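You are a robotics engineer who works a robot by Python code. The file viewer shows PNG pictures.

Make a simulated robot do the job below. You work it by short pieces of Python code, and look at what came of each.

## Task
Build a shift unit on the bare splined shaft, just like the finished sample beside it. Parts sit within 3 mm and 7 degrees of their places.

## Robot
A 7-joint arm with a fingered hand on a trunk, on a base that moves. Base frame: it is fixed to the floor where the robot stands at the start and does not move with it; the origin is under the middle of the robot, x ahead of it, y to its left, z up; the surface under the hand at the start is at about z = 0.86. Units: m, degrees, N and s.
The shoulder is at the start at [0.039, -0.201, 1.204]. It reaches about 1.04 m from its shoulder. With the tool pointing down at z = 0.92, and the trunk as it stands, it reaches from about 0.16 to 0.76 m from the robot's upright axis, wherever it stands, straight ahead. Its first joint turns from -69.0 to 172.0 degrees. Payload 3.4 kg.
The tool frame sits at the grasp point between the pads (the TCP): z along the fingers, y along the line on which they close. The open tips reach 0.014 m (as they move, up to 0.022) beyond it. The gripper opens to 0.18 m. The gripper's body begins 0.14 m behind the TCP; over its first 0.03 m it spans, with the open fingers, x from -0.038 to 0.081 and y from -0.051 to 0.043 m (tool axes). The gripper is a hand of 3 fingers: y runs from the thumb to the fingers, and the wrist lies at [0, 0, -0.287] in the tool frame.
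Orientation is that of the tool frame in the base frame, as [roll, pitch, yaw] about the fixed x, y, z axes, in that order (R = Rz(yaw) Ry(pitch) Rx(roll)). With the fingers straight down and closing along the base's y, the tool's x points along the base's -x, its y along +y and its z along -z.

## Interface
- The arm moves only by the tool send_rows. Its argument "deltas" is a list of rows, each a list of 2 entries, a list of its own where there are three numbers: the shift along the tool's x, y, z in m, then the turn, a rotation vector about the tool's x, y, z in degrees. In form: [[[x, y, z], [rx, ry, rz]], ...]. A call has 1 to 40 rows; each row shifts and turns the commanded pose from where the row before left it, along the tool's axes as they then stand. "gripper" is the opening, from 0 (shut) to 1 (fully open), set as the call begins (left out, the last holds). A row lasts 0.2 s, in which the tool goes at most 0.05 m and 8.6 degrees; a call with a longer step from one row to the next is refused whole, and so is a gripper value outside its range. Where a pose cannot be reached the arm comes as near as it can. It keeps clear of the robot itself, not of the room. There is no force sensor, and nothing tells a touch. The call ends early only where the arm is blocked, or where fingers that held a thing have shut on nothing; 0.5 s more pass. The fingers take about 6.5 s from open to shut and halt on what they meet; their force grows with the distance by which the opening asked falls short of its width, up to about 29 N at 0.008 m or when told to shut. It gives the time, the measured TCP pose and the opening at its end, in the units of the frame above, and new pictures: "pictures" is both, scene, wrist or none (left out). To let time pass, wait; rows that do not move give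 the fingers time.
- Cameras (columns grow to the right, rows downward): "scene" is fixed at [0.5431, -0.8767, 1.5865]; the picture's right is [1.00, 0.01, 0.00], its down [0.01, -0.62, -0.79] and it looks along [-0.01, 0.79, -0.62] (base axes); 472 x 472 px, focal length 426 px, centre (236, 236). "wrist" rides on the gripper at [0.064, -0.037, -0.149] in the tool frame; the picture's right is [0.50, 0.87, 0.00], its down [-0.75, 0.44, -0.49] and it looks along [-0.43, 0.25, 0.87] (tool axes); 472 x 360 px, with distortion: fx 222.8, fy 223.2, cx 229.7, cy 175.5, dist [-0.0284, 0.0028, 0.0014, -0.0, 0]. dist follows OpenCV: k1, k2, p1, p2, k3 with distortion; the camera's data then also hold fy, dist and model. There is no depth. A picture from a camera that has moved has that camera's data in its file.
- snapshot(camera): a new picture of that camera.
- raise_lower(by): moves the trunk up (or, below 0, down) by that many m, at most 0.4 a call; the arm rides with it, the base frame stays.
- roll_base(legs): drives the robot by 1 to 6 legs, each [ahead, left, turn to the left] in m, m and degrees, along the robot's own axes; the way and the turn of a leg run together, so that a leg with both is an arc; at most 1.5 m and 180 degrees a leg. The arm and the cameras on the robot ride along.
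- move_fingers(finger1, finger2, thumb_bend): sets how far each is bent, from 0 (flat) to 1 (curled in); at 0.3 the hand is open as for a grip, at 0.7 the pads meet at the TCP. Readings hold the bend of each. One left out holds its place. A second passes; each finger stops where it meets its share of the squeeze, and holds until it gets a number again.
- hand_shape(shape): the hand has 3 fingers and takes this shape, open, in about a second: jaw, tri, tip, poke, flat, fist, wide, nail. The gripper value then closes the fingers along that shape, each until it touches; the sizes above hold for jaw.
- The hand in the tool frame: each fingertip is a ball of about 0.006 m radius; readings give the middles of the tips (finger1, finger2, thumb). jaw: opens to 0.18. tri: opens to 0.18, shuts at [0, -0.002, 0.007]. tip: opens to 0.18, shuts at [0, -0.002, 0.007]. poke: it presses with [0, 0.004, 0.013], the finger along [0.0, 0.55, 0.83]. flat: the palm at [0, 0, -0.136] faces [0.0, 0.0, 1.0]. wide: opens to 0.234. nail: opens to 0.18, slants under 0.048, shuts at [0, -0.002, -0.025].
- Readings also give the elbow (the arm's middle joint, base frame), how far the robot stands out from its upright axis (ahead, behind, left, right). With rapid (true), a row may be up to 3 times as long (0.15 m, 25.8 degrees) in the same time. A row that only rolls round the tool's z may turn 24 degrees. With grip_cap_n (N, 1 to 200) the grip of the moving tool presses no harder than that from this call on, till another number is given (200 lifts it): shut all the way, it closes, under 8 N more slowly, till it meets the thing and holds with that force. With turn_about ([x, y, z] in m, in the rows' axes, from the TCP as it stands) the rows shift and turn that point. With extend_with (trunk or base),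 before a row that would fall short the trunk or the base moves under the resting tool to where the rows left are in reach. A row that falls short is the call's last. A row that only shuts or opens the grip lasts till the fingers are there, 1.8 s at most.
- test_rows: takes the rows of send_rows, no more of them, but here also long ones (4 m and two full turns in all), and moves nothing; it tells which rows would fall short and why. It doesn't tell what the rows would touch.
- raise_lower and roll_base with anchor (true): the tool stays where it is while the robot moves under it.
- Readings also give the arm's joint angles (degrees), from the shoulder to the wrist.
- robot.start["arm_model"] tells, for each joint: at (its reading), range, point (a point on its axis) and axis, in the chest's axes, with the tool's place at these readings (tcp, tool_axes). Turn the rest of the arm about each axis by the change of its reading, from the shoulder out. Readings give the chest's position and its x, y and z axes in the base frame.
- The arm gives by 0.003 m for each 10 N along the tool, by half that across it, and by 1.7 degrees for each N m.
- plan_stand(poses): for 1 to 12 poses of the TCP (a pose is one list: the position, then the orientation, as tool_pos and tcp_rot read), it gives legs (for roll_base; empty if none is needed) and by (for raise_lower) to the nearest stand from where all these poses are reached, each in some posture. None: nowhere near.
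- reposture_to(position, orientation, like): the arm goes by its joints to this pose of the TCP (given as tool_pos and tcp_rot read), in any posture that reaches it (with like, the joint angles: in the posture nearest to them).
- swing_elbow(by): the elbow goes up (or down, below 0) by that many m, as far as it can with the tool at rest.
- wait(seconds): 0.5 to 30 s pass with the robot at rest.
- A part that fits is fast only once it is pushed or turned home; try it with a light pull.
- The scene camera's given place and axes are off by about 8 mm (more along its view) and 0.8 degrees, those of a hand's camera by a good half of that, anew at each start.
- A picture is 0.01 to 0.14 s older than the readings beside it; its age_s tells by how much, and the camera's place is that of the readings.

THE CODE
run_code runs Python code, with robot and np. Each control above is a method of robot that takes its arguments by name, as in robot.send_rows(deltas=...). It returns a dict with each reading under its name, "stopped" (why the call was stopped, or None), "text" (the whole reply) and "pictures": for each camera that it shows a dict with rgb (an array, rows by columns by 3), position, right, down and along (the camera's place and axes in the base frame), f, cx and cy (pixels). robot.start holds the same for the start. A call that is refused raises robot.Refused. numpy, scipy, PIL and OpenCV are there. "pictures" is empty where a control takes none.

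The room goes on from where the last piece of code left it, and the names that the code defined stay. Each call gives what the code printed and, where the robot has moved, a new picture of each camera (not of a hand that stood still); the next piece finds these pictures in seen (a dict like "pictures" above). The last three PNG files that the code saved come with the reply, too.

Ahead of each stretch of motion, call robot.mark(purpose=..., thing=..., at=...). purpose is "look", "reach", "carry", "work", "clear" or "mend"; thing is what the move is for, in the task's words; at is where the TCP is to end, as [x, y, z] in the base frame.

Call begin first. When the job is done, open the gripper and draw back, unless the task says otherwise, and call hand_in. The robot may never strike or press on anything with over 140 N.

Request:
begin()

```text
The code runs in /workdir/runs/start0.
time_s: 0.0
tool_pos: [0.5213, 0.0499, 1.2348]
tcp_rot: [179.9, -0.1, 179.9]
opening: 0.18
shape: jaw
bend: [0.3, 0.3, 0.3]
fingertips: [[0.083, 0.0479, 0.0072], [-0.0829, 0.0483, 0.0072], [0.0004, -0.0963, 0.0074]]
joint angles: [116.3, 11.9, -69.3, 86.4, 112.8, -115.2, -6.3]
elbow: [0.3884, -0.2497, 1.3649]
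trunk travel left (down, up): [-0.312, 0.231]
robot x, y, heading: [0.0012, -0.0046, -0.1]
stands out: [0.614, 0.256, 0.238, 0.331]
chest position: [0.0231, -0.0028, 1.2046]
chest axes: [[0.9978, 0.0001, -0.0659], [0.0, 1.0, 0.0022], [0.0659, -0.0022, 0.9978]]
at 0 s; pictures: scene, wrist
```

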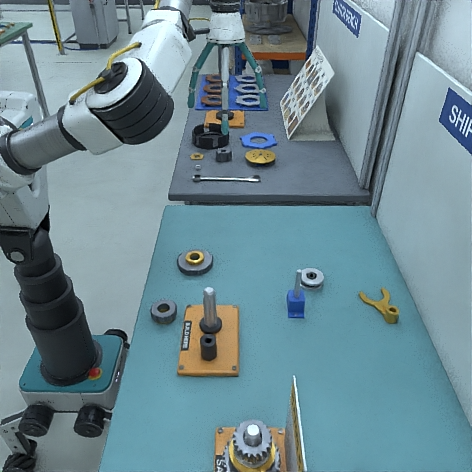

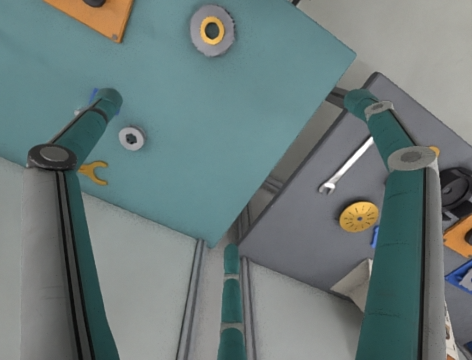

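```python
from PIL import Image
import cv2
print(robot.start.keys())
for k,v in robot.start.items():
    if k!='pictures': print(k, v)
P=robot.start['pictures']
for c in P:
    print(c,{k:v for k,v in P[c].items() if k!='rgb'})
def crop(img,x0,y0,x1,y1,s,name):
    im=Image.fromarray(img[y0:y1,x0:x1]).resize(((x1-x0)*s,(y1-y0)*s),Image.BICUBIC)
    im.save(name)
crop(P['scene']['rgb'],130,230,420,472,4,'a.png')
crop(P['scene']['rgb'],190,360,330,472,8,'b.png')
crop(P['wrist']['rgb'],0,0,300,220,4,'c.png')
```

```text
dict_keys(['stopped', 'text', 'time_s', 'tool_pos', 'tcp_rot', 'opening', 'shape', 'bend', 'fingertips', 'joint angles', 'elbow', 'trunk travel left (down, up)', 'robot x, y, heading', 'stands out', 'chest position', 'chest axes', 'pictures', 'arm_model'])
stopped None
text time_s: 0.0
tool_pos: [0.5213, 0.0499, 1.2348]
tcp_rot: [179.9, -0.1, 179.9]
opening: 0.18
shape: jaw
bend: [0.3, 0.3, 0.3]
fingertips: [[0.083, 0.0479, 0.0072], [-0.0829, 0.0483, 0.0072], [0.0004, -0.0963, 0.0074]]
joint angles: [116.3, 11.9, -69.3, 86.4, 112.8, -115.2, -6.3]
elbow: [0.3884, -0.2497, 1.3649]
trunk travel left (down, up): [-0.312, 0.231]
robot x, y, heading: [0.0012, -0.0046, -0.1]
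stands out: [0.614, 0.256, 0.238, 0.331]
chest position: [0.0231, -0.0028, 1.2046]
chest axes: [[0.9978, 0.0001, -0.0659], [0.0, 1.0, 0.0022], [0.0659, -0.0022, 0.9978]]
time_s 0.0
tool_pos [0.5213, 0.0499, 1.2348]
tcp_rot [179.9, -0.1, 179.9]
opening 0.18
shape jaw
bend [0.3, 0.3, 0.3]
fingertips [[0.083, 0.0479, 0.0072], [-0.0829, 0.0483, 0.0072], [0.0004, -0.0963, 0.0074]]
joint angles [116.3, 11.9, -69.3, 86.4, 112.8, -115.2, -6.3]
elbow [0.3884, -0.2497, 1.3649]
trunk travel left (down, up) [-0.312, 0.231]
robot x, y, heading [0.0012, -0.0046, -0.1]
stands out [0.614, 0.256, 0.238, 0.331]
chest position [0.0231, -0.0028, 1.2046]
chest axes [[0.9978, 0.0001, -0.0659], [0.0, 1.0, 0.0022], [0.0659, -0.0022, 0.9978]]
arm_model {'at': [116.31, 11.91, -69.25, 86.41, 112.77, -115.15, -6.27], 'range': [[-66.0, 170.0], [-23.0, 147.0], [-147.0, 147.0], [2.0, 144.0], [-164.0, 164.0], [-115.0, 115.0], [-172.0, 172.0]], 'point': [[0.0158, -0.1234, 0.0007], [0.0157, -0.1983, 0.0008], [0.1168, -0.2221, 0.0513], [0.3531, -0.248, 0.1819], [0.3891, -0.154, 0.2438], [0.4717, 0.0564, 0.3516], [0.4754, 0.0563, 0.2967]], 'axis': [[-0.0001, -1.0, 0.0022], [0.4464, -0.002, -0.8949], [0.8756, -0.2056, 0.4372], [-0.4829, -0.3448, 0.8049], [0.0695, 0.9012, 0.4278], [0.9918, -0.1086, 0.0676], [0.0677, -0.0033, -0.9977]], 'slides': [False, False, False, False, False, False, False], 'tcp': [0.4911, 0.0555, 0.065], 'tool_axes': [[-0.9977, -0.0007, -0.0677], [-0.0005, 1.0, -0.0033], [0.0677, -0.0033, -0.9977]]}
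scene {'position': array([ 0.5431, -0.8767,  1.5865]), 'right': array([0.9999, 0.0108, 0.    ]), 'down': array([ 0.0066, -0.6154, -0.7882]), 'along': array([-0.0085,  0.7881, -0.6154]), 'f': 425.9, 'cx': 236.0, 'cy': 236.0, 'age_s': 0.024}
wrist {'position': array([0.4573, 0.0135, 1.3831]), 'right': array([-0.5015,  0.8652,  0.0035]), 'down': array([0.7544, 0.4354, 0.4911]), 'along': array([ 0.4234,  0.2489, -0.8711]), 'f': 222.8, 'cx': 229.7, 'cy': 175.5, 'fy': 223.2, 'dist': array([-0.0284,  0.0028,  0.0014, -0.    ,  0.    ]), 'model': 'radial', 'age_s': 0.032}
at 0 s; pictures: a.png, b.png, c.png
```

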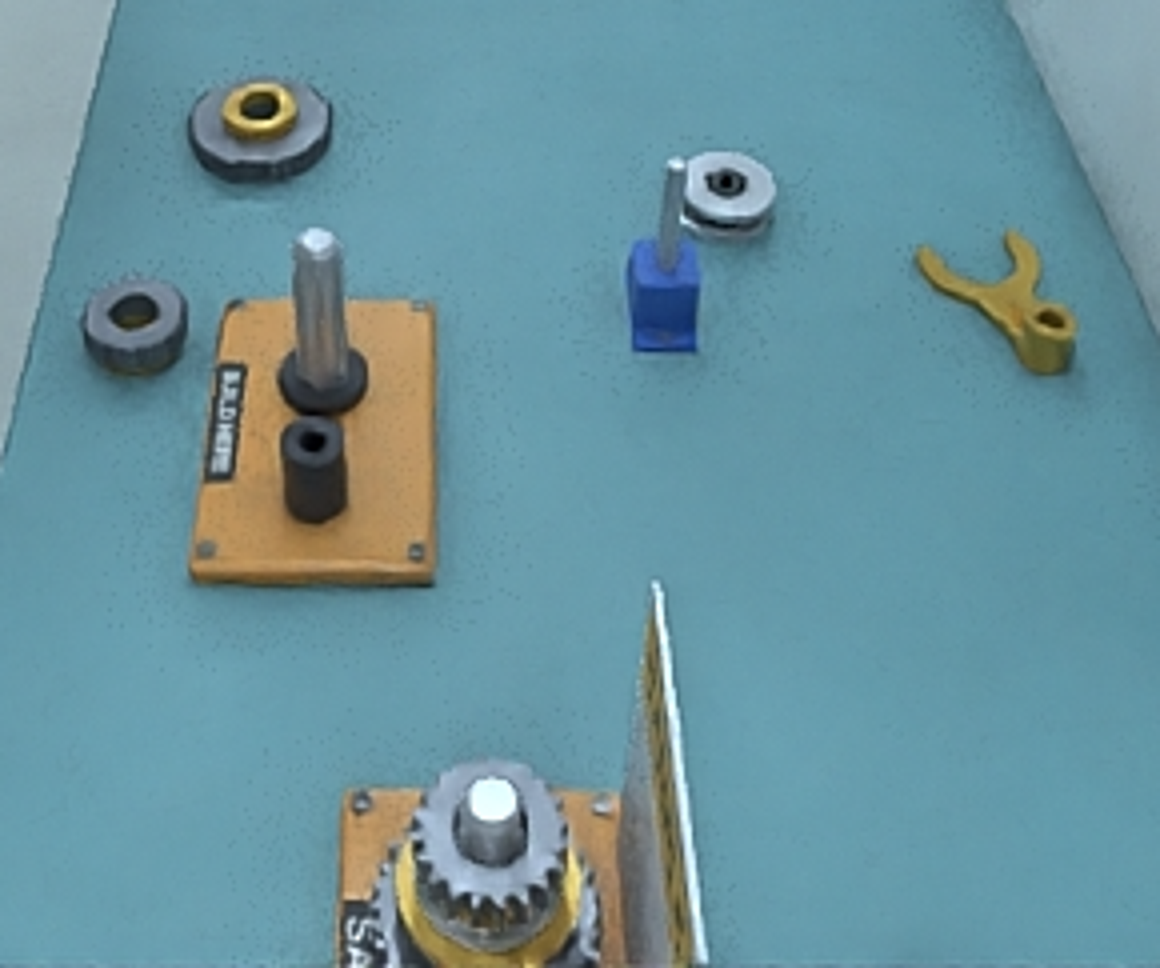

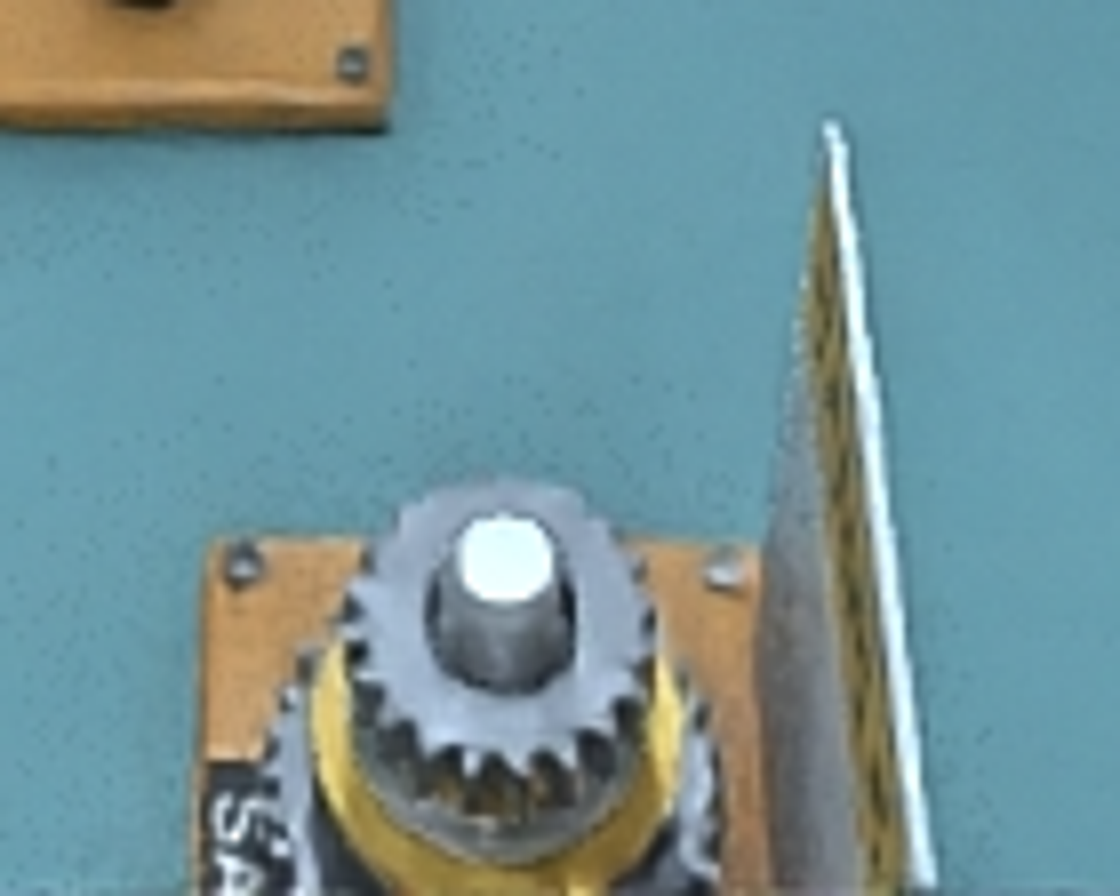

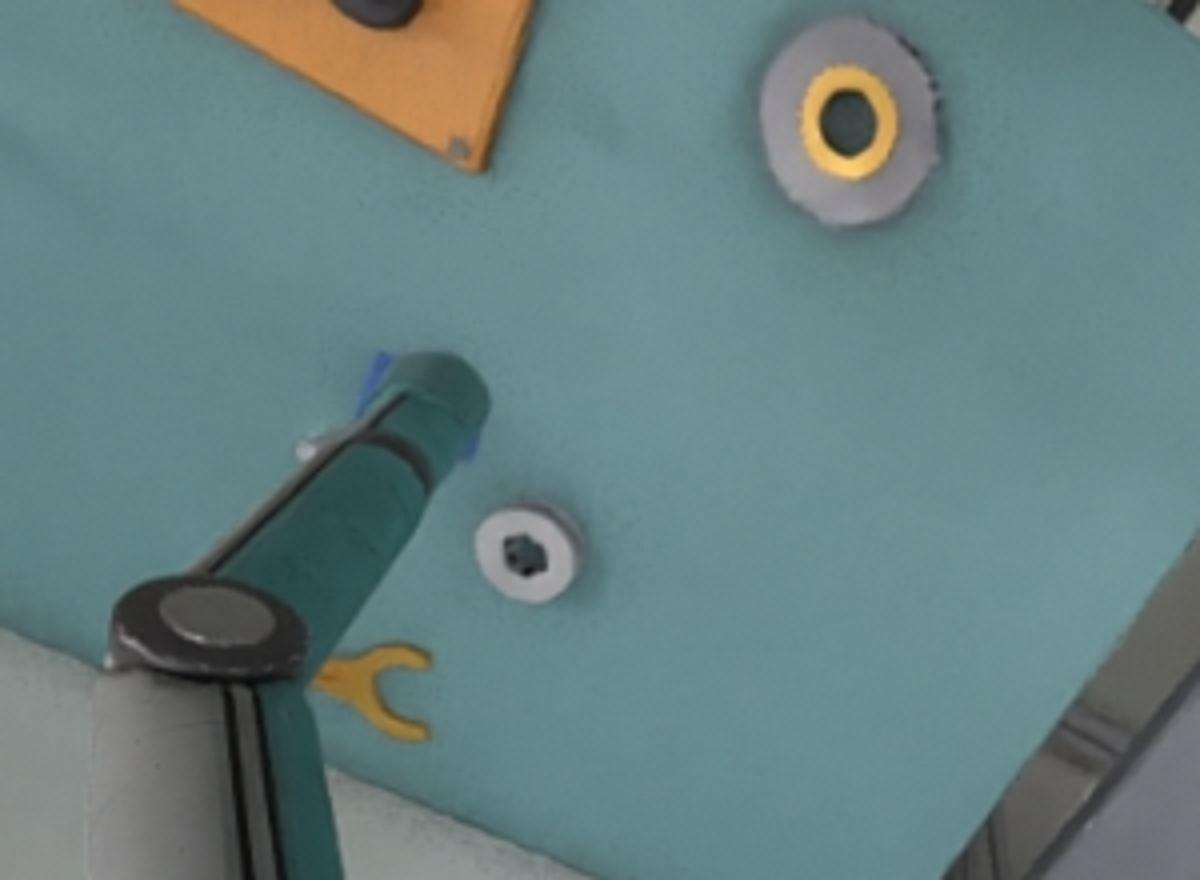

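```python
from scipy.spatial.transform import Rotation as Rot
def snap(cam,n=6):
    ims=[]
    for i in range(n):
        r=robot.snapshot(camera=cam)
        p=r['pictures'][cam]; ims.append(p['rgb'].astype(float))
    p=dict(p); p['rgb']=np.clip(np.mean(ims,0)+0.5,0,255).astype(np.uint8); p['f32']=np.mean(ims,0)
    p['r']={k:v for k,v in r.items() if k!='pictures'}
    return p
def ray(p,u,v):
    if 'dist' in p:
        K=np.array([[p['f'],0,p['cx']],[0,p['fy'],p['cy']],[0,0,1]])
        x,y=cv2.undistortPoints(np.array([[[u,v]]],float),K,np.array(p['dist']))[0,0]
    else:
        x=(u-p['cx'])/p['f']; y=(v-p['cy'])/p['f']
    d=x*np.array(p['right'])+y*np.array(p['down'])+np.array(p['along'])
    return np.array(p['position']),d/np.linalg.norm(d)
def hit(p,u,v,z):
    o,d=ray(p,u,v); return o+d*(z-o[2])/d[2]
def proj(p,X):
    X=np.atleast_2d(X)-np.array(p['position'])
    c=np.stack([X@p['right'],X@p['down'],X@p['along']],1)
    x=c[:,0]/c[:,2]; y=c[:,1]/c[:,2]
    if 'dist' in p:
        k1,k2,p1,p2,k3=p['dist']; r2=x*x+y*y; g=1+k1*r2+k2*r2**2+k3*r2**3
        x,y=x*g+2*p1*x*y+p2*(r2+2*x*x), y*g+p1*(r2+2*y*y)+2*p2*x*y
    return np.stack([p['f']*x+p['cx'],p.get('fy',p['f'])*y+p['cy']],1)
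def tri(obs):
    A=np.zeros((3,3));b=np.zeros(3)
    rs=[ray(*o) for o in obs]
    for o,d in rs:
        M=np.eye(3)-np.outer(d,d);A+=M;b+=M@o
    X=np.linalg.solve(A,b)
    return X,[np.linalg.norm((np.eye(3)-np.outer(d,d))@(X-o)) for o,d in rs]
S0=snap('scene',10); W0=snap('wrist',10)
print(S0['r'])
np.set_printoptions(precision=4,suppress=True)
from PIL import ImageDraw
def view(p,x0,y0,x1,y1,s,name,grid=10,pts=None,gain=1):
    img=p['rgb'] if isinstance(p,dict) else p
    x0=max(0,int(x0));y0=max(0,int(y0));x1=min(img.shape[1],int(x1));y1=min(img.shape[0],int(y1))
    sub=img[y0:y1,x0:x1]
    if gain!=1: sub=(255*(sub/255.)**(1/gain)).astype(np.uint8)
    im=Image.fromarray(sub).resize(((x1-x0)*s,(y1-y0)*s),Image.LANCZOS)
    d=ImageDraw.Draw(im)
    if grid:
        for x in range((x0//grid+1)*grid,x1,grid):
            X=(x-x0+0.5)*s; d.line([X,0,X,8],fill=(255,255,0)); d.text((X+2,8),str(x),fill=(255,255,0))
        for y in range((y0//grid+1)*grid,y1,grid):
            Y=(y-y0+0.5)*s; d.line([0,Y,8,Y],fill=(255,255,0)); d.text((10,Y-5),str(y),fill=(255,255,0))
    if pts is not None:
        for q in pts:
            X=(q[0]-x0+0.5)*s;Y=(q[1]-y0+0.5)*s
            d.ellipse([X-1,Y-1,X+1,Y+1],fill=(255,0,0))
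    im.save(name)
view(S0,140,240,260,385,8,'a.png')
view(S0,275,255,410,330,9,'b.png')
view(S0,205,400,315,472,10,'c.png')
```

```text
{'stopped': None, 'text': 'taken', 'taken': ''}
at 0 s; pictures: a.png, b.png, c.png
```

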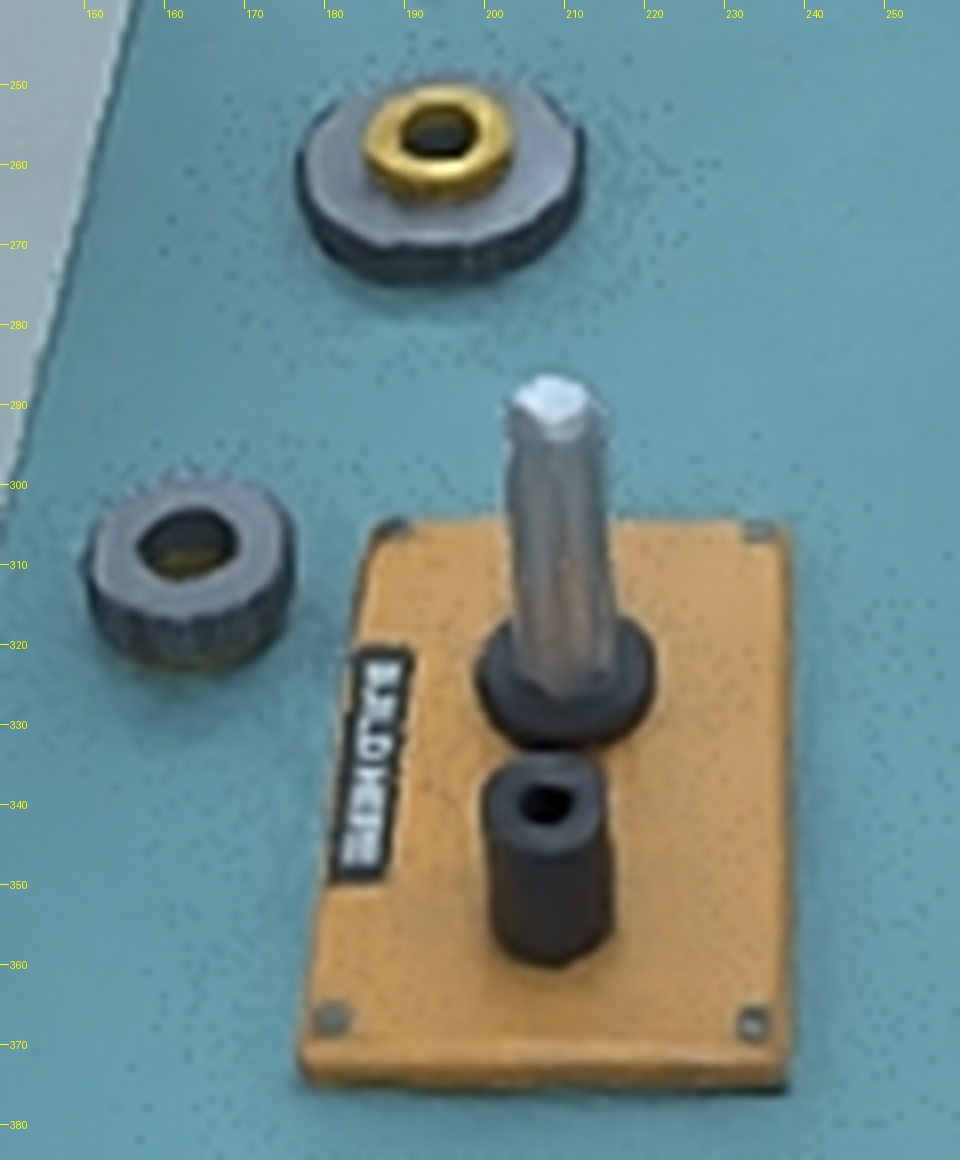

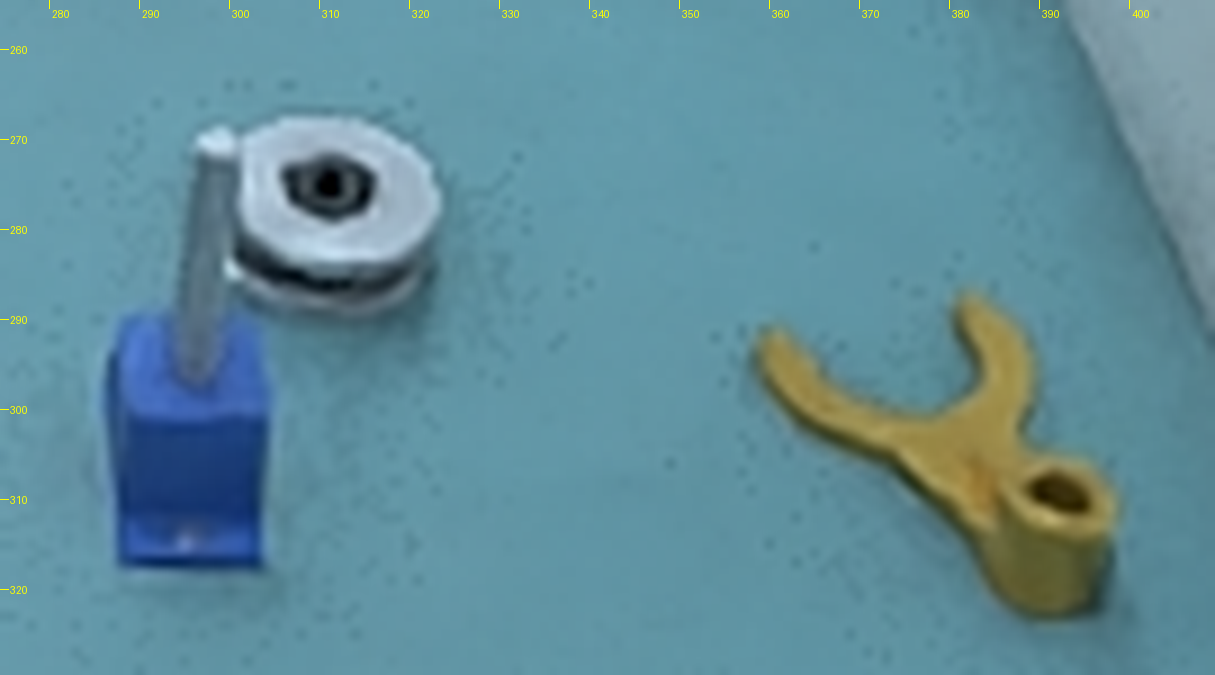

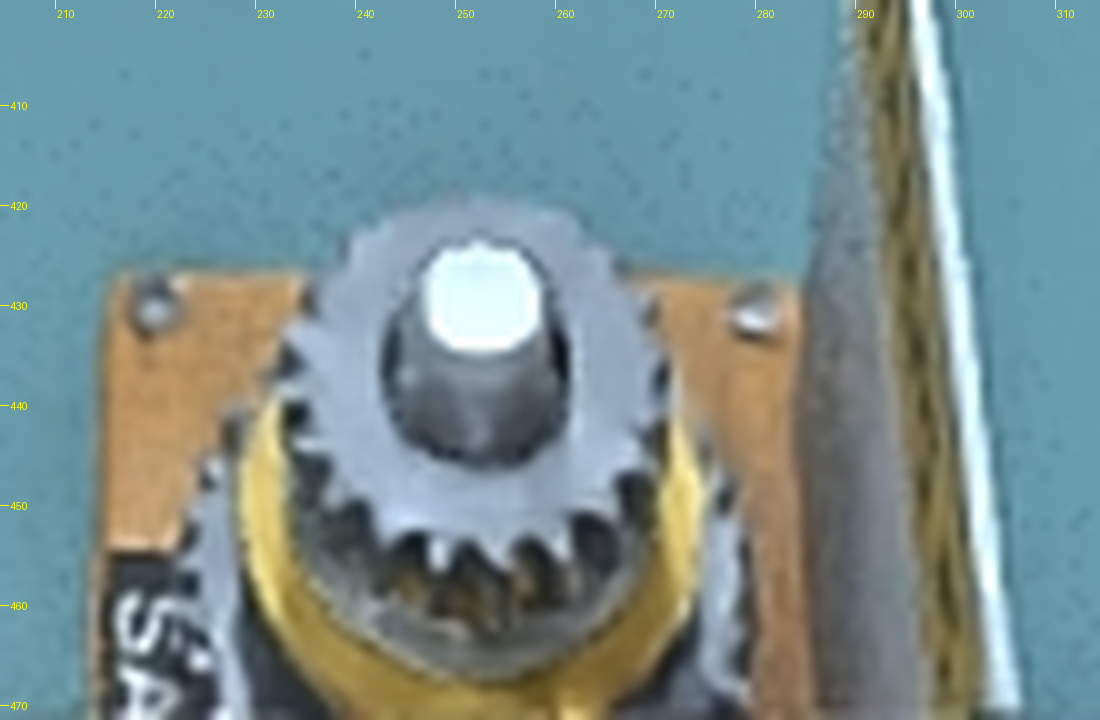

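```python
for n,(u,v,z) in dict(biggear=(194.4,256,0.885),small=(163,307.5,0.885),shaftbase=(210.2,323.5,0.88),shafttop=(208.3,289,0.975),socktop=(207.6,340,0.915),sockbase=(208.4,354,0.872),
   sleeve=(311.3,275.3,0.88),railtop=(298.5,270.3,0.98),railbase=(296,295.5,0.91),boss=(392,309,0.89),tip1=(360,292,.865),tip2=(382,288,.865),sampletop=(252.6,429,0.975),
   pl1=(181,367,.872),pl2=(233.7,367.5,.872),pl3=(234.3,305.8,.872),pl4=(188.5,305.5,.872),s1=(220,430.5,.872),s2=(280,431,.872),card=(294,376,1.0)).items():
    print(n,hit(S0,u,v,z))
print(tri([(S0,194.4,256),(W0,212,30.3)]))
print(tri([(S0,311.3,275.3),(W0,131,138.3)]))
print(tri([(S0,298.5,270.3),(W0,76,112)]))
print(tri([(S0,234.3,305.8),(W0,114.3,37)]))
print(tri([(S0,360,292),(W0,106,165)]))
view(W0,0,0,260,200,5,'a.png')
```

```text
biggear [ 0.4293 -0.0615  0.885 ]
small [ 0.3754 -0.236   0.885 ]
shaftbase [ 0.4816 -0.2759  0.88  ]
shafttop [ 0.4808 -0.2675  0.975 ]
socktop [ 0.482  -0.3471  0.915 ]
sockbase [ 0.4819 -0.3481  0.872 ]
sleeve [ 0.7165 -0.1239  0.88  ]
railtop [ 0.6671 -0.2155  0.98  ]
railbase [ 0.6674 -0.2206  0.91  ]
boss [ 0.8762 -0.2395  0.89  ]
tip1 [ 0.8276 -0.1639  0.865 ]
tip2 [ 0.8828 -0.1501  0.865 ]
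sampletop [ 0.5641 -0.5563  0.975 ]
pl1 [ 0.4302 -0.3791  0.872 ]
pl2 [ 0.5332 -0.3791  0.872 ]
pl3 [ 0.5322 -0.2173  0.872 ]
pl4 [ 0.4289 -0.2175  0.872 ]
s1 [ 0.5116 -0.5055  0.872 ]
s2 [ 0.6147 -0.5053  0.872 ]
card [ 0.6302 -0.4828  1.    ]
(array([ 0.434 , -0.0346,  0.8623]), [np.float64(0.00839697252946201), np.float64(0.008396972529461956)])
(array([ 0.7293, -0.1016,  0.8648]), [np.float64(0.009224305471429804), np.float64(0.009224305471429625)])
(array([ 0.6795, -0.1882,  0.9599]), [np.float64(0.008528515178532913), np.float64(0.008528515178532807)])
(array([ 0.5411, -0.2021,  0.8581]), [np.float64(0.009316790534906215), np.float64(0.009316790534906026)])
(array([ 0.844 , -0.1402,  0.8484]), [np.float64(0.009686470578075885), np.float64(0.009686470578076057)])
at 0 s; pictures: a.png
```

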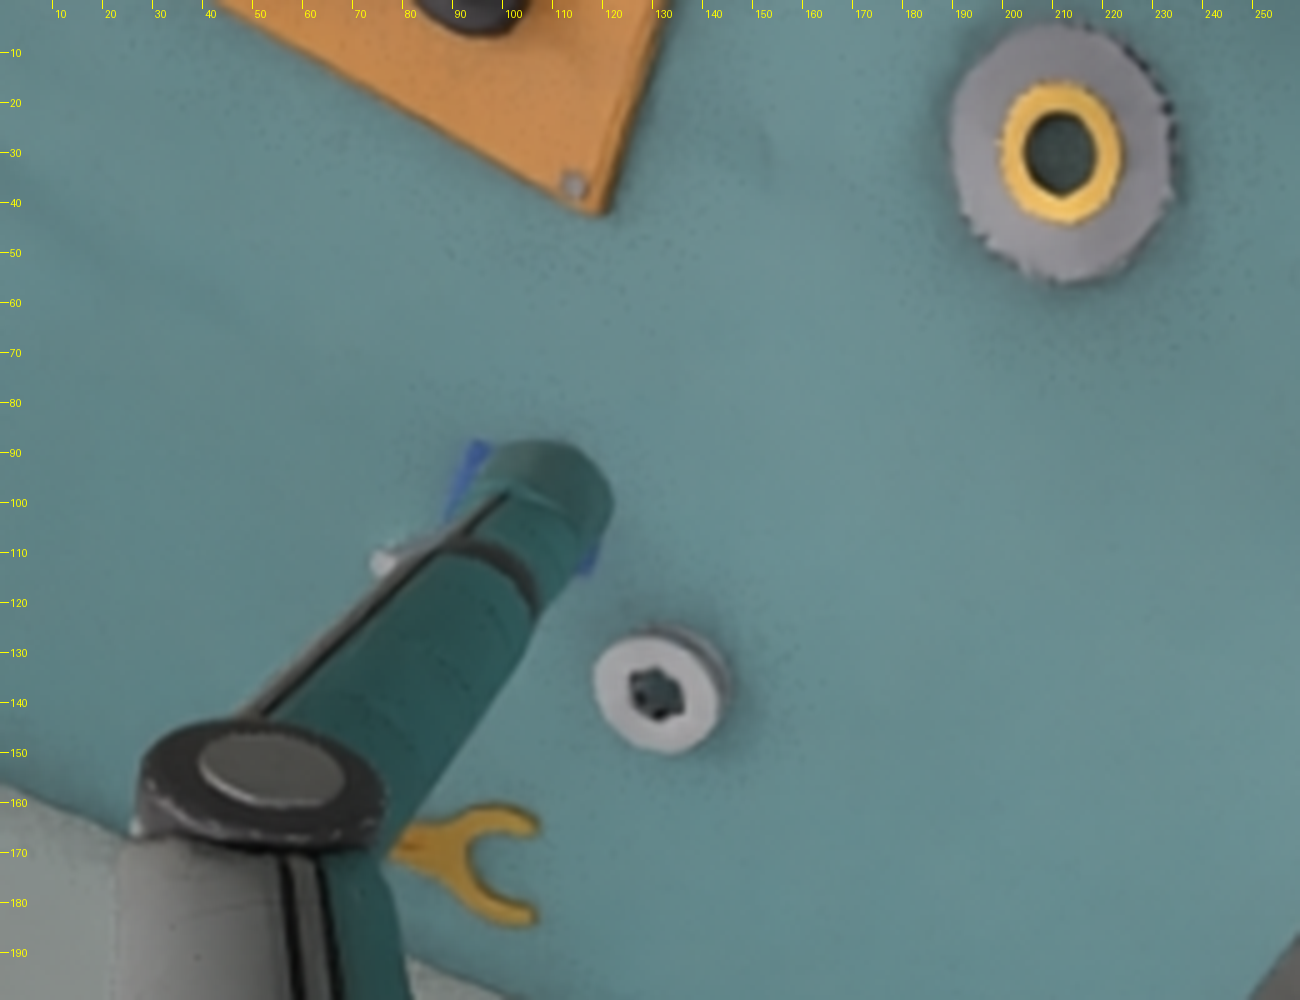

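```python
def pose(x,y,z,yaw=180): return [x,y,z,180,0,yaw]
PS=[pose(0.43,-0.05,0.87),pose(0.38,-0.22,0.87),pose(0.49,-0.26,1.02),pose(0.49,-0.26,0.89),pose(0.725,-0.11,0.87),pose(0.89,-0.23,0.87),pose(0.89,-0.23,0.95),pose(0.675,-0.2,1.08),pose(0.49,-0.34,1.1),pose(0.49,-0.40,0.92)]
r=robot.plan_stand(poses=PS); print(r)
for q in PS:
    print(q,robot.plan_stand(poses=[q])['text'])
```

```text
{'stopped': None, 'text': 'legs: [[0.225, 0.075, 0.0], [0.0, 0.0, 30.0]]\nby: 0.2', 'legs': [[0.225, 0.075, 0.0], [0.0, 0.0, 30.0]], 'by': 0.2, 'pictures': {}}
[0.43, -0.05, 0.87, 180, 0, 180] legs: []
by: 0.0
[0.38, -0.22, 0.87, 180, 0, 180] legs: []
by: 0.0
[0.49, -0.26, 1.02, 180, 0, 180] legs: []
by: 0.0
[0.49, -0.26, 0.89, 180, 0, 180] legs: []
by: 0.0
[0.725, -0.11, 0.87, 180, 0, 180] legs: [[0.075, 0.0, 0.0]]
by: -0.1
[0.89, -0.23, 0.87, 180, 0, 180] legs: [[0.225, -0.075, 0.0]]
by: -0.1
[0.89, -0.23, 0.95, 180, 0, 180] legs: [[0.225, -0.075, 0.0]]
by: -0.1
[0.675, -0.2, 1.08, 180, 0, 180] legs: [[0.075, 0.0, 0.0]]
by: 0.0
[0.49, -0.34, 1.1, 180, 0, 180] legs: []
by: 0.0
[0.49, -0.4, 0.92, 180, 0, 180] legs: []
by: 0.0
at 0 s; pictures: scene, wrist
```

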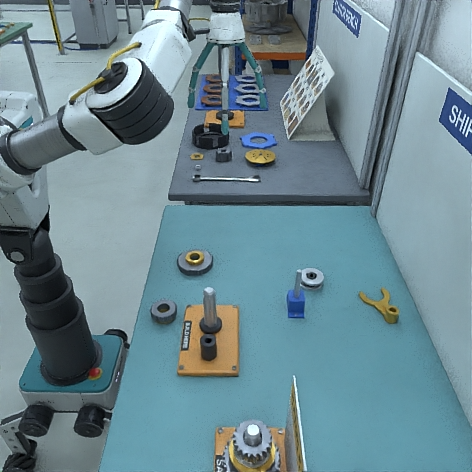

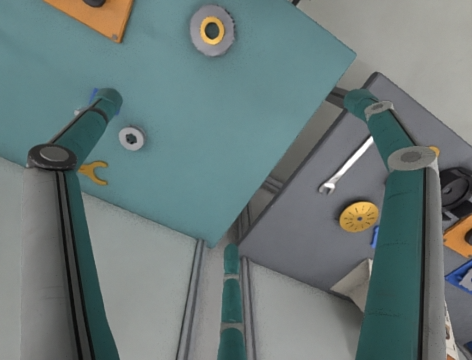

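```python
view(S0,0,0,280,472,3,'a.png',grid=20)
for uv in [(165,206),(101,470),(133,338)]: print('edge',hit(S0,*uv,0.86))
for uv in [(372,208),(470,425)]: print('far',hit(S0,*uv,0.86))
for uv in [(124,336),(107,392),(20,390),(38,336)]: print('base',hit(S0,*uv,0.25),hit(S0,*uv,0.3))
AM=robot.start['arm_model']
def fk(q,chest=None,full=False):
    T=np.eye(4); pts=[]
    for i in range(7):
        a=np.array(AM['axis'][i]);a=a/np.linalg.norm(a); p=np.array(AM['point'][i])
        pts.append(T[:3,:3]@p+T[:3,3])
        R=Rot.from_rotvec(a*np.radians(q[i]-AM['at'][i])).as_matrix()
        M=np.eye(4);M[:3,:3]=R;M[:3,3]=p-R@p
        T=T@M
    p=T[:3,:3]@np.array(AM['tcp'])+T[:3,3]; R=T[:3,:3]@np.array(AM['tool_axes']).T
    if chest is not None:
        cp,C=chest
        p=cp+C@p;R=C@R;pts=[cp+C@x for x in pts]
    return (p,R,np.array(pts)) if full else (p,R)
def chest_of(r): return np.array(r['chest position']),np.array(r['chest axes']).T
print(fk(robot.start['joint angles'],chest_of(robot.start),True))
```

```text
edge [0.3152 0.1999 0.86  ]
edge [ 0.3201 -0.5673  0.86  ]
edge [ 0.3184 -0.3002  0.86  ]
far [0.9432 0.1958 0.86  ]
far [ 0.9524 -0.4846  0.86  ]
base [0.0925 0.1932 0.25  ] [0.1093 0.1531 0.3   ]
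base [ 0.0864 -0.0497  0.25  ] [ 0.1035 -0.0807  0.3   ]
base [-0.2187 -0.0453  0.25  ] [-0.1902 -0.0764  0.3   ]
base [-0.2446  0.1895  0.25  ] [-0.2152  0.1496  0.3   ]
(array([0.5173, 0.0523, 1.2368]), array([[-1.    , -0.0011,  0.0008],
       [-0.0011,  1.    , -0.0027],
       [-0.0008, -0.0027, -1.    ]]), array([[ 0.0389, -0.1262,  1.204 ],
       [ 0.0388, -0.2011,  1.2039],
       [ 0.143 , -0.225 ,  1.2476],
       [ 0.3875, -0.2511,  1.3622],
       [ 0.4275, -0.1572,  1.4217],
       [ 0.5171,  0.0531,  1.5241],
       [ 0.5172,  0.053 ,  1.469 ]]))
at 0 s; pictures: a.png
```

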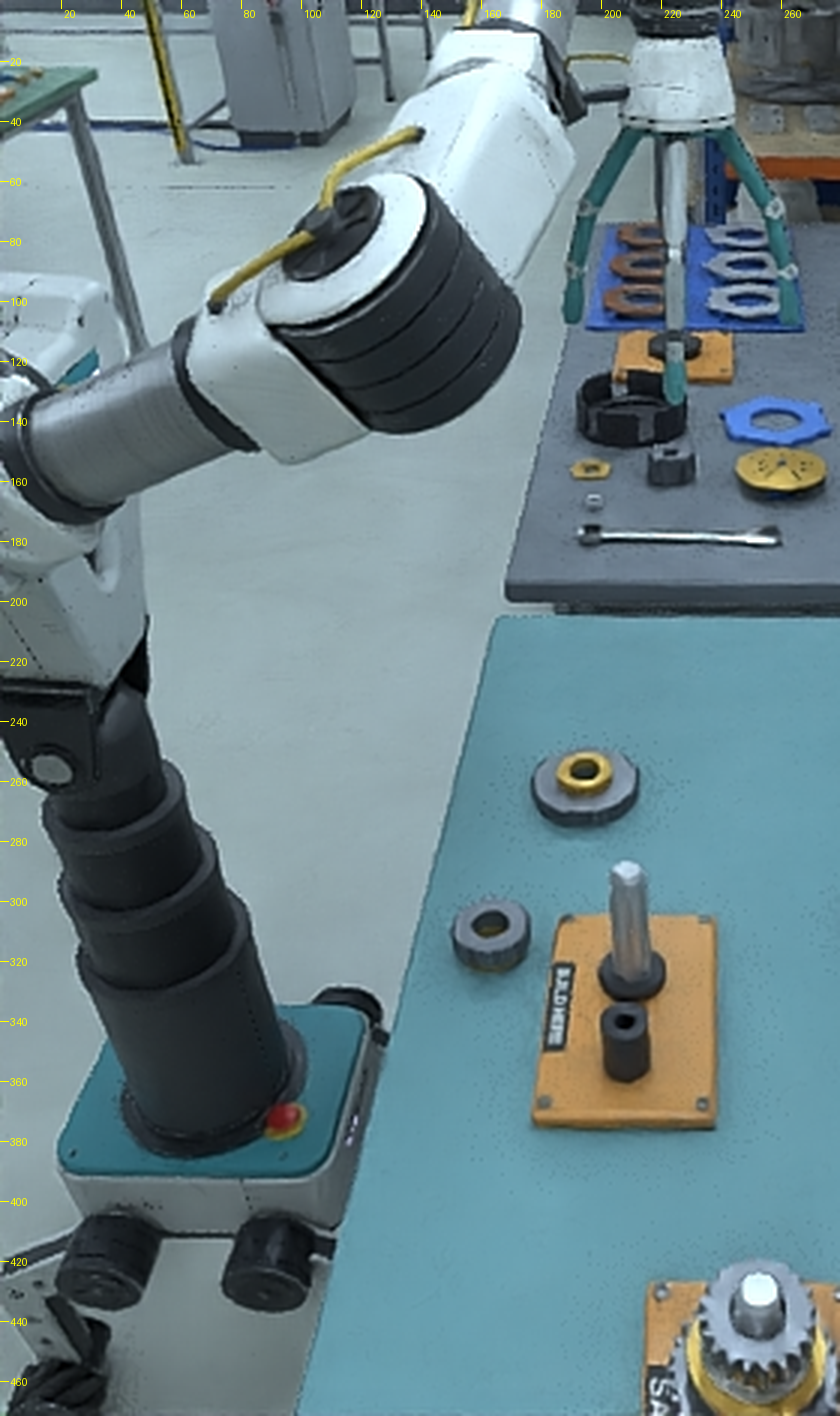

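```python
def Rof(rpy): return Rot.from_euler('xyz',rpy,degrees=True).as_matrix()
def Rdown(yaw): return Rof([180,0,yaw])
cmd={'p':np.array(robot.start['tool_pos'],float),'R':Rof(robot.start['tcp_rot'])}
last={k:v for k,v in robot.start.items() if k!='pictures'}
LOG=[]
from scipy.interpolate import PchipInterpolator
from scipy.spatial.transform import Slerp
def plan(wps,v=0.04,w=7.0,nmin=2,ease=True,start=None):
    # wps: list of (pos,R or None); smooth path through them
    p0,R0=(cmd['p'],cmd['R']) if start is None else start
    Ps=[p0];Rs=[R0]
    for p,R in wps:
        Ps.append(np.array(p,float));Rs.append(Rs[-1] if R is None else R)
    Ps=np.array(Ps);RR=Rot.from_matrix(np.array(Rs))
    c=[0]
    for i in range(1,len(Ps)):
        c.append(c[-1]+max(np.linalg.norm(Ps[i]-Ps[i-1])/v,np.degrees((RR[i]*RR[i-1].inv()).magnitude())/w,1e-3))
    c=np.array(c); f=PchipInterpolator(c,Ps); sl=Slerp(c,RR)
    n=max(nmin,int(np.ceil(c[-1]))+(1 if ease else 0))
    while True:
        wt=np.ones(n)
        if ease and n>=3: wt[0]=wt[-1]=0.5
        s=np.clip(np.cumsum(wt)/wt.sum()*c[-1],0,c[-1])
        rows=[];p,R=p0,R0;ok=True
        for t in s:
            p2=f(t);R2=sl(t).as_matrix()
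            d=R.T@(p2-p);rv=np.degrees(Rot.from_matrix(R.T@R2).as_rotvec())
            if np.linalg.norm(d)>min(0.0495,v*1.3) or np.linalg.norm(rv)>8.5: ok=False
            rows.append([d.tolist(),rv.tolist()]);p,R=p2,R2
        if ok: return rows,p,R
        n+=1
def show(r):
    print('t',r['time_s'],'stop',r['stopped'],'pos',r['tool_pos'],'rot',r['tcp_rot'],'open',r['opening'],'| cmd',cmd['p'],'err mm',(np.array(r['tool_pos'])-cmd['p'])*1000)
    print('  tips',r['fingertips'],'bend',r['bend'],'q',r['joint angles'],'elbow',r['elbow'],'chest',r['chest position'],'base',r['robot x, y, heading'])
def note(r):
    global last
    last={k:v for k,v in r.items() if k!='pictures'};LOG.append((cmd['p'].copy(),cmd['R'].copy(),last));show(r)
def go(wps,v=0.04,w=7.0,nmin=2,ease=True,pad=0,**kw):
    rows,p,R=plan(wps,v,w,nmin,ease)
    rows+= [[[0,0,0],[0,0,0]]]*pad
    r=robot.send_rows(deltas=rows,**kw)
    cmd['p'],cmd['R']=p,R
    note(r)
    if r['stopped']: print(r['text'])
    return r
def test(wps,**kw):
    rows,p,R=plan(wps,**kw); print(len(rows),robot.test_rows(deltas=rows)['text'])
VW={}
def wsnap(name,n=8):
    p=snap('wrist',n);p['r']=dict(last);p['cmd']=(cmd['p'].copy(),cmd['R'].copy());VW[name]=p;return p
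VS={}
def ssnap(name,n=6):
    p=snap('scene',n);p['r']=dict(last);p['cmd']=(cmd['p'].copy(),cmd['R'].copy());VS[name]=p;return p
W0['r']=dict(last);W0['cmd']=(cmd['p'].copy(),cmd['R'].copy());VW['0']=W0
S0['r']=dict(last);S0['cmd']=W0['cmd'];VS['0']=S0
A=([0.49,-0.27,1.09],Rdown(180));B=([0.425,-0.55,0.95],Rdown(180))
test([A,B])
robot.mark(purpose='look',thing='finished sample',at=B[0])
go([A],gripper=0.64)
W1=wsnap('1');S1=ssnap('1')
view(W1,0,0,472,360,3,'a.png',grid=20)
```

```text
18 every row is in reach
fingertips at the last pose, as now bent (base frame): [[0.342, -0.501, 0.945], [0.508, -0.501, 0.945], [0.426, -0.645, 0.946]]
t 3.4 stop None pos [0.4898, -0.2699, 1.0908] rot [-179.9, 0.0, -179.9] open 0.1157 | cmd [ 0.49 -0.27  1.09] err mm [-0.2  0.1  0.8]
  tips [[0.0557, 0.0313, 0.0074], [-0.0553, 0.0319, 0.0073], [0.0005, -0.0634, 0.0071]] bend [0.44, 0.44, 0.44] q [117.4, 60.4, -89.2, 119.6, 110.9, -102.8, -28.4] elbow [0.2361, -0.5193, 1.291] chest [0.0221, -0.0068, 1.2054] base [0.0012, -0.0046, -0.1]
at 3 s; pictures: scene, wrist, a.png
```

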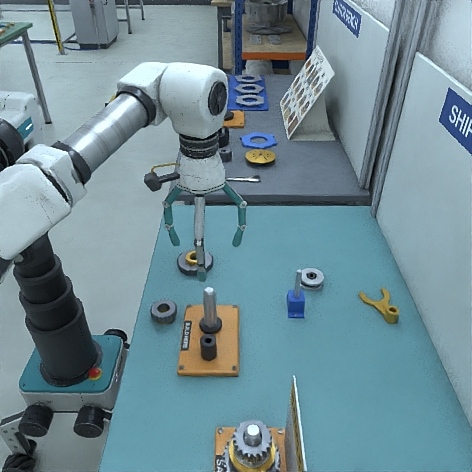

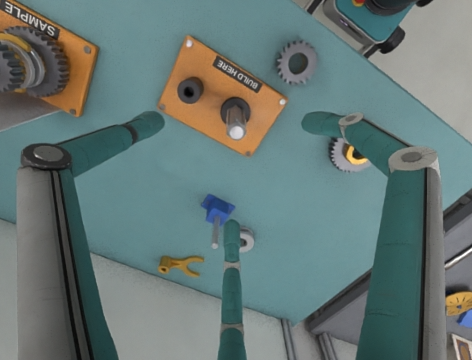

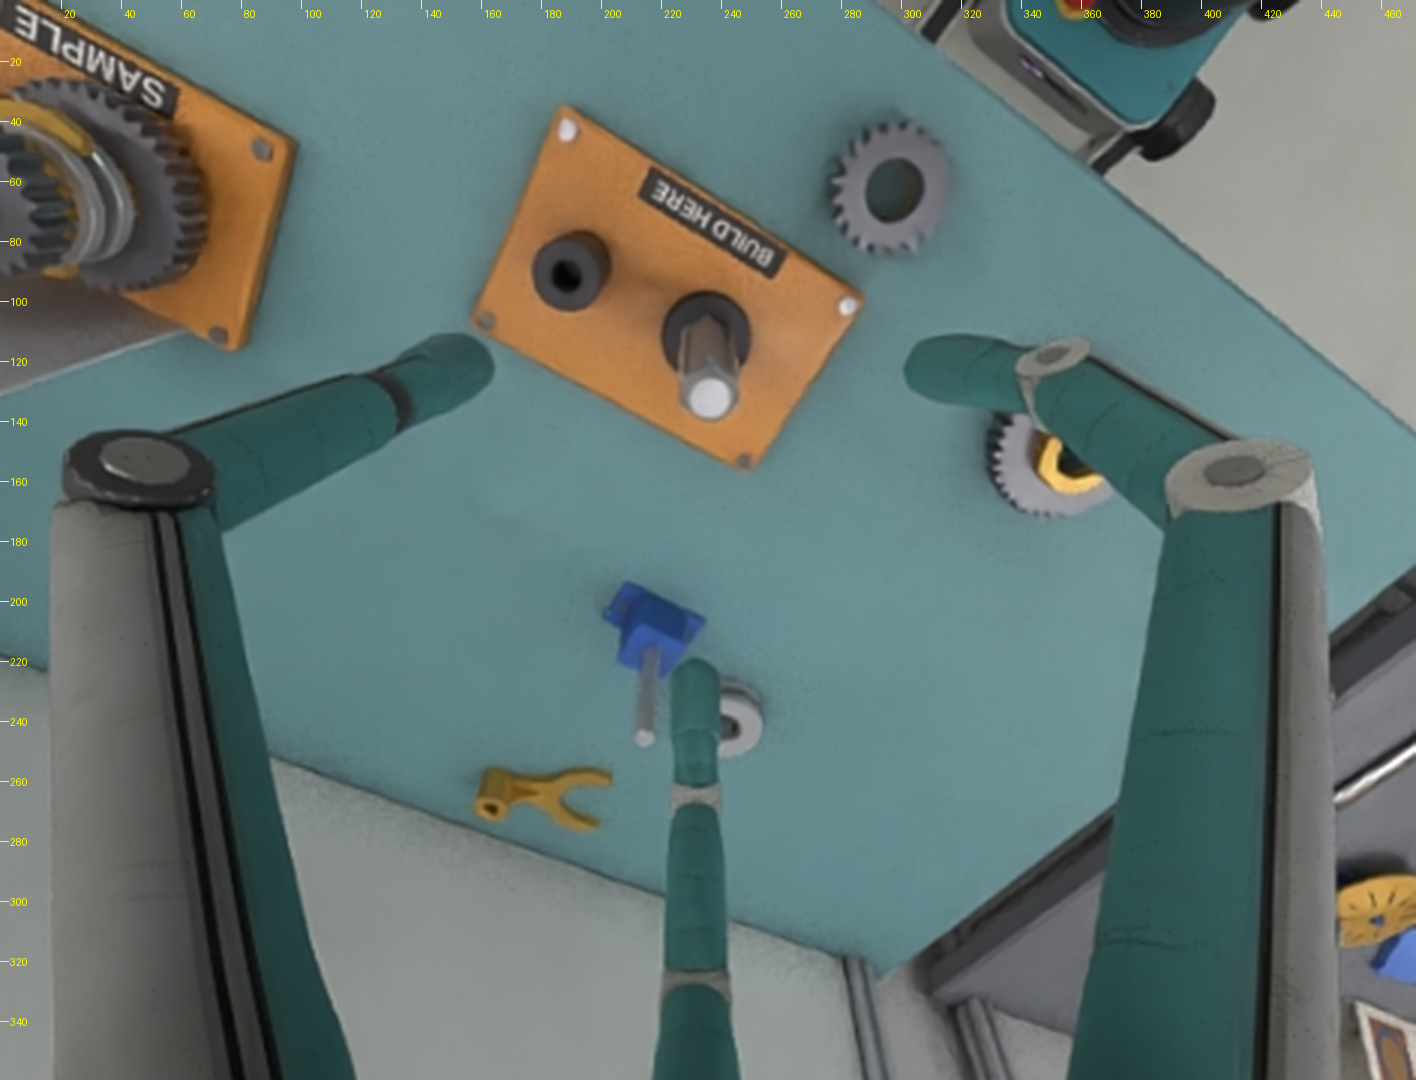

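```python
print(tri([(W0,114.3,37),(W1,247.7,153.3)]))
print(hit(W1,87,49,0.872),hit(W1,72,111,0.872),hit(W1,235.8,132.3,0.975),hit(W1,235,112,0.88))
B=([0.43,-0.55,0.955],Rdown(180))
go([([0.455,-0.42,1.03],None),B])
W2=wsnap('2');S2=ssnap('2')
view(W2,0,0,472,360,3,'a.png',grid=20)
im=Image.fromarray(W2['rgb'][130:360,70:290]).resize((1100,1150),Image.LANCZOS).rotate(180);im.save('b.png')
```

```text
(array([ 0.5489, -0.1969,  0.8688]), [np.float64(0.0003703057729785458), np.float64(0.0003703057729784991)])
[ 0.5253 -0.4897  0.872 ] [ 0.6291 -0.4901  0.872 ] [ 0.4972 -0.256   0.975 ] [ 0.495  -0.2564  0.88  ]
t 5.9 stop None pos [0.4315, -0.5501, 0.9581] rot [-180.0, -0.1, -179.9] open 0.1157 | cmd [ 0.43  -0.55   0.955] err mm [ 1.5 -0.1  3.1]
  tips [[0.0557, 0.0313, 0.0074], [-0.0553, 0.0319, 0.0073], [0.0005, -0.0634, 0.0071]] bend [0.44, 0.44, 0.44] q [102.0, 90.8, -91.5, 113.1, 92.3, -96.5, -67.7] elbow [0.064, -0.5886, 1.2076] chest [0.0209, -0.0076, 1.2052] base [0.0012, -0.0046, -0.1]
at 6 s; pictures: scene, wrist, a.png, b.png
```

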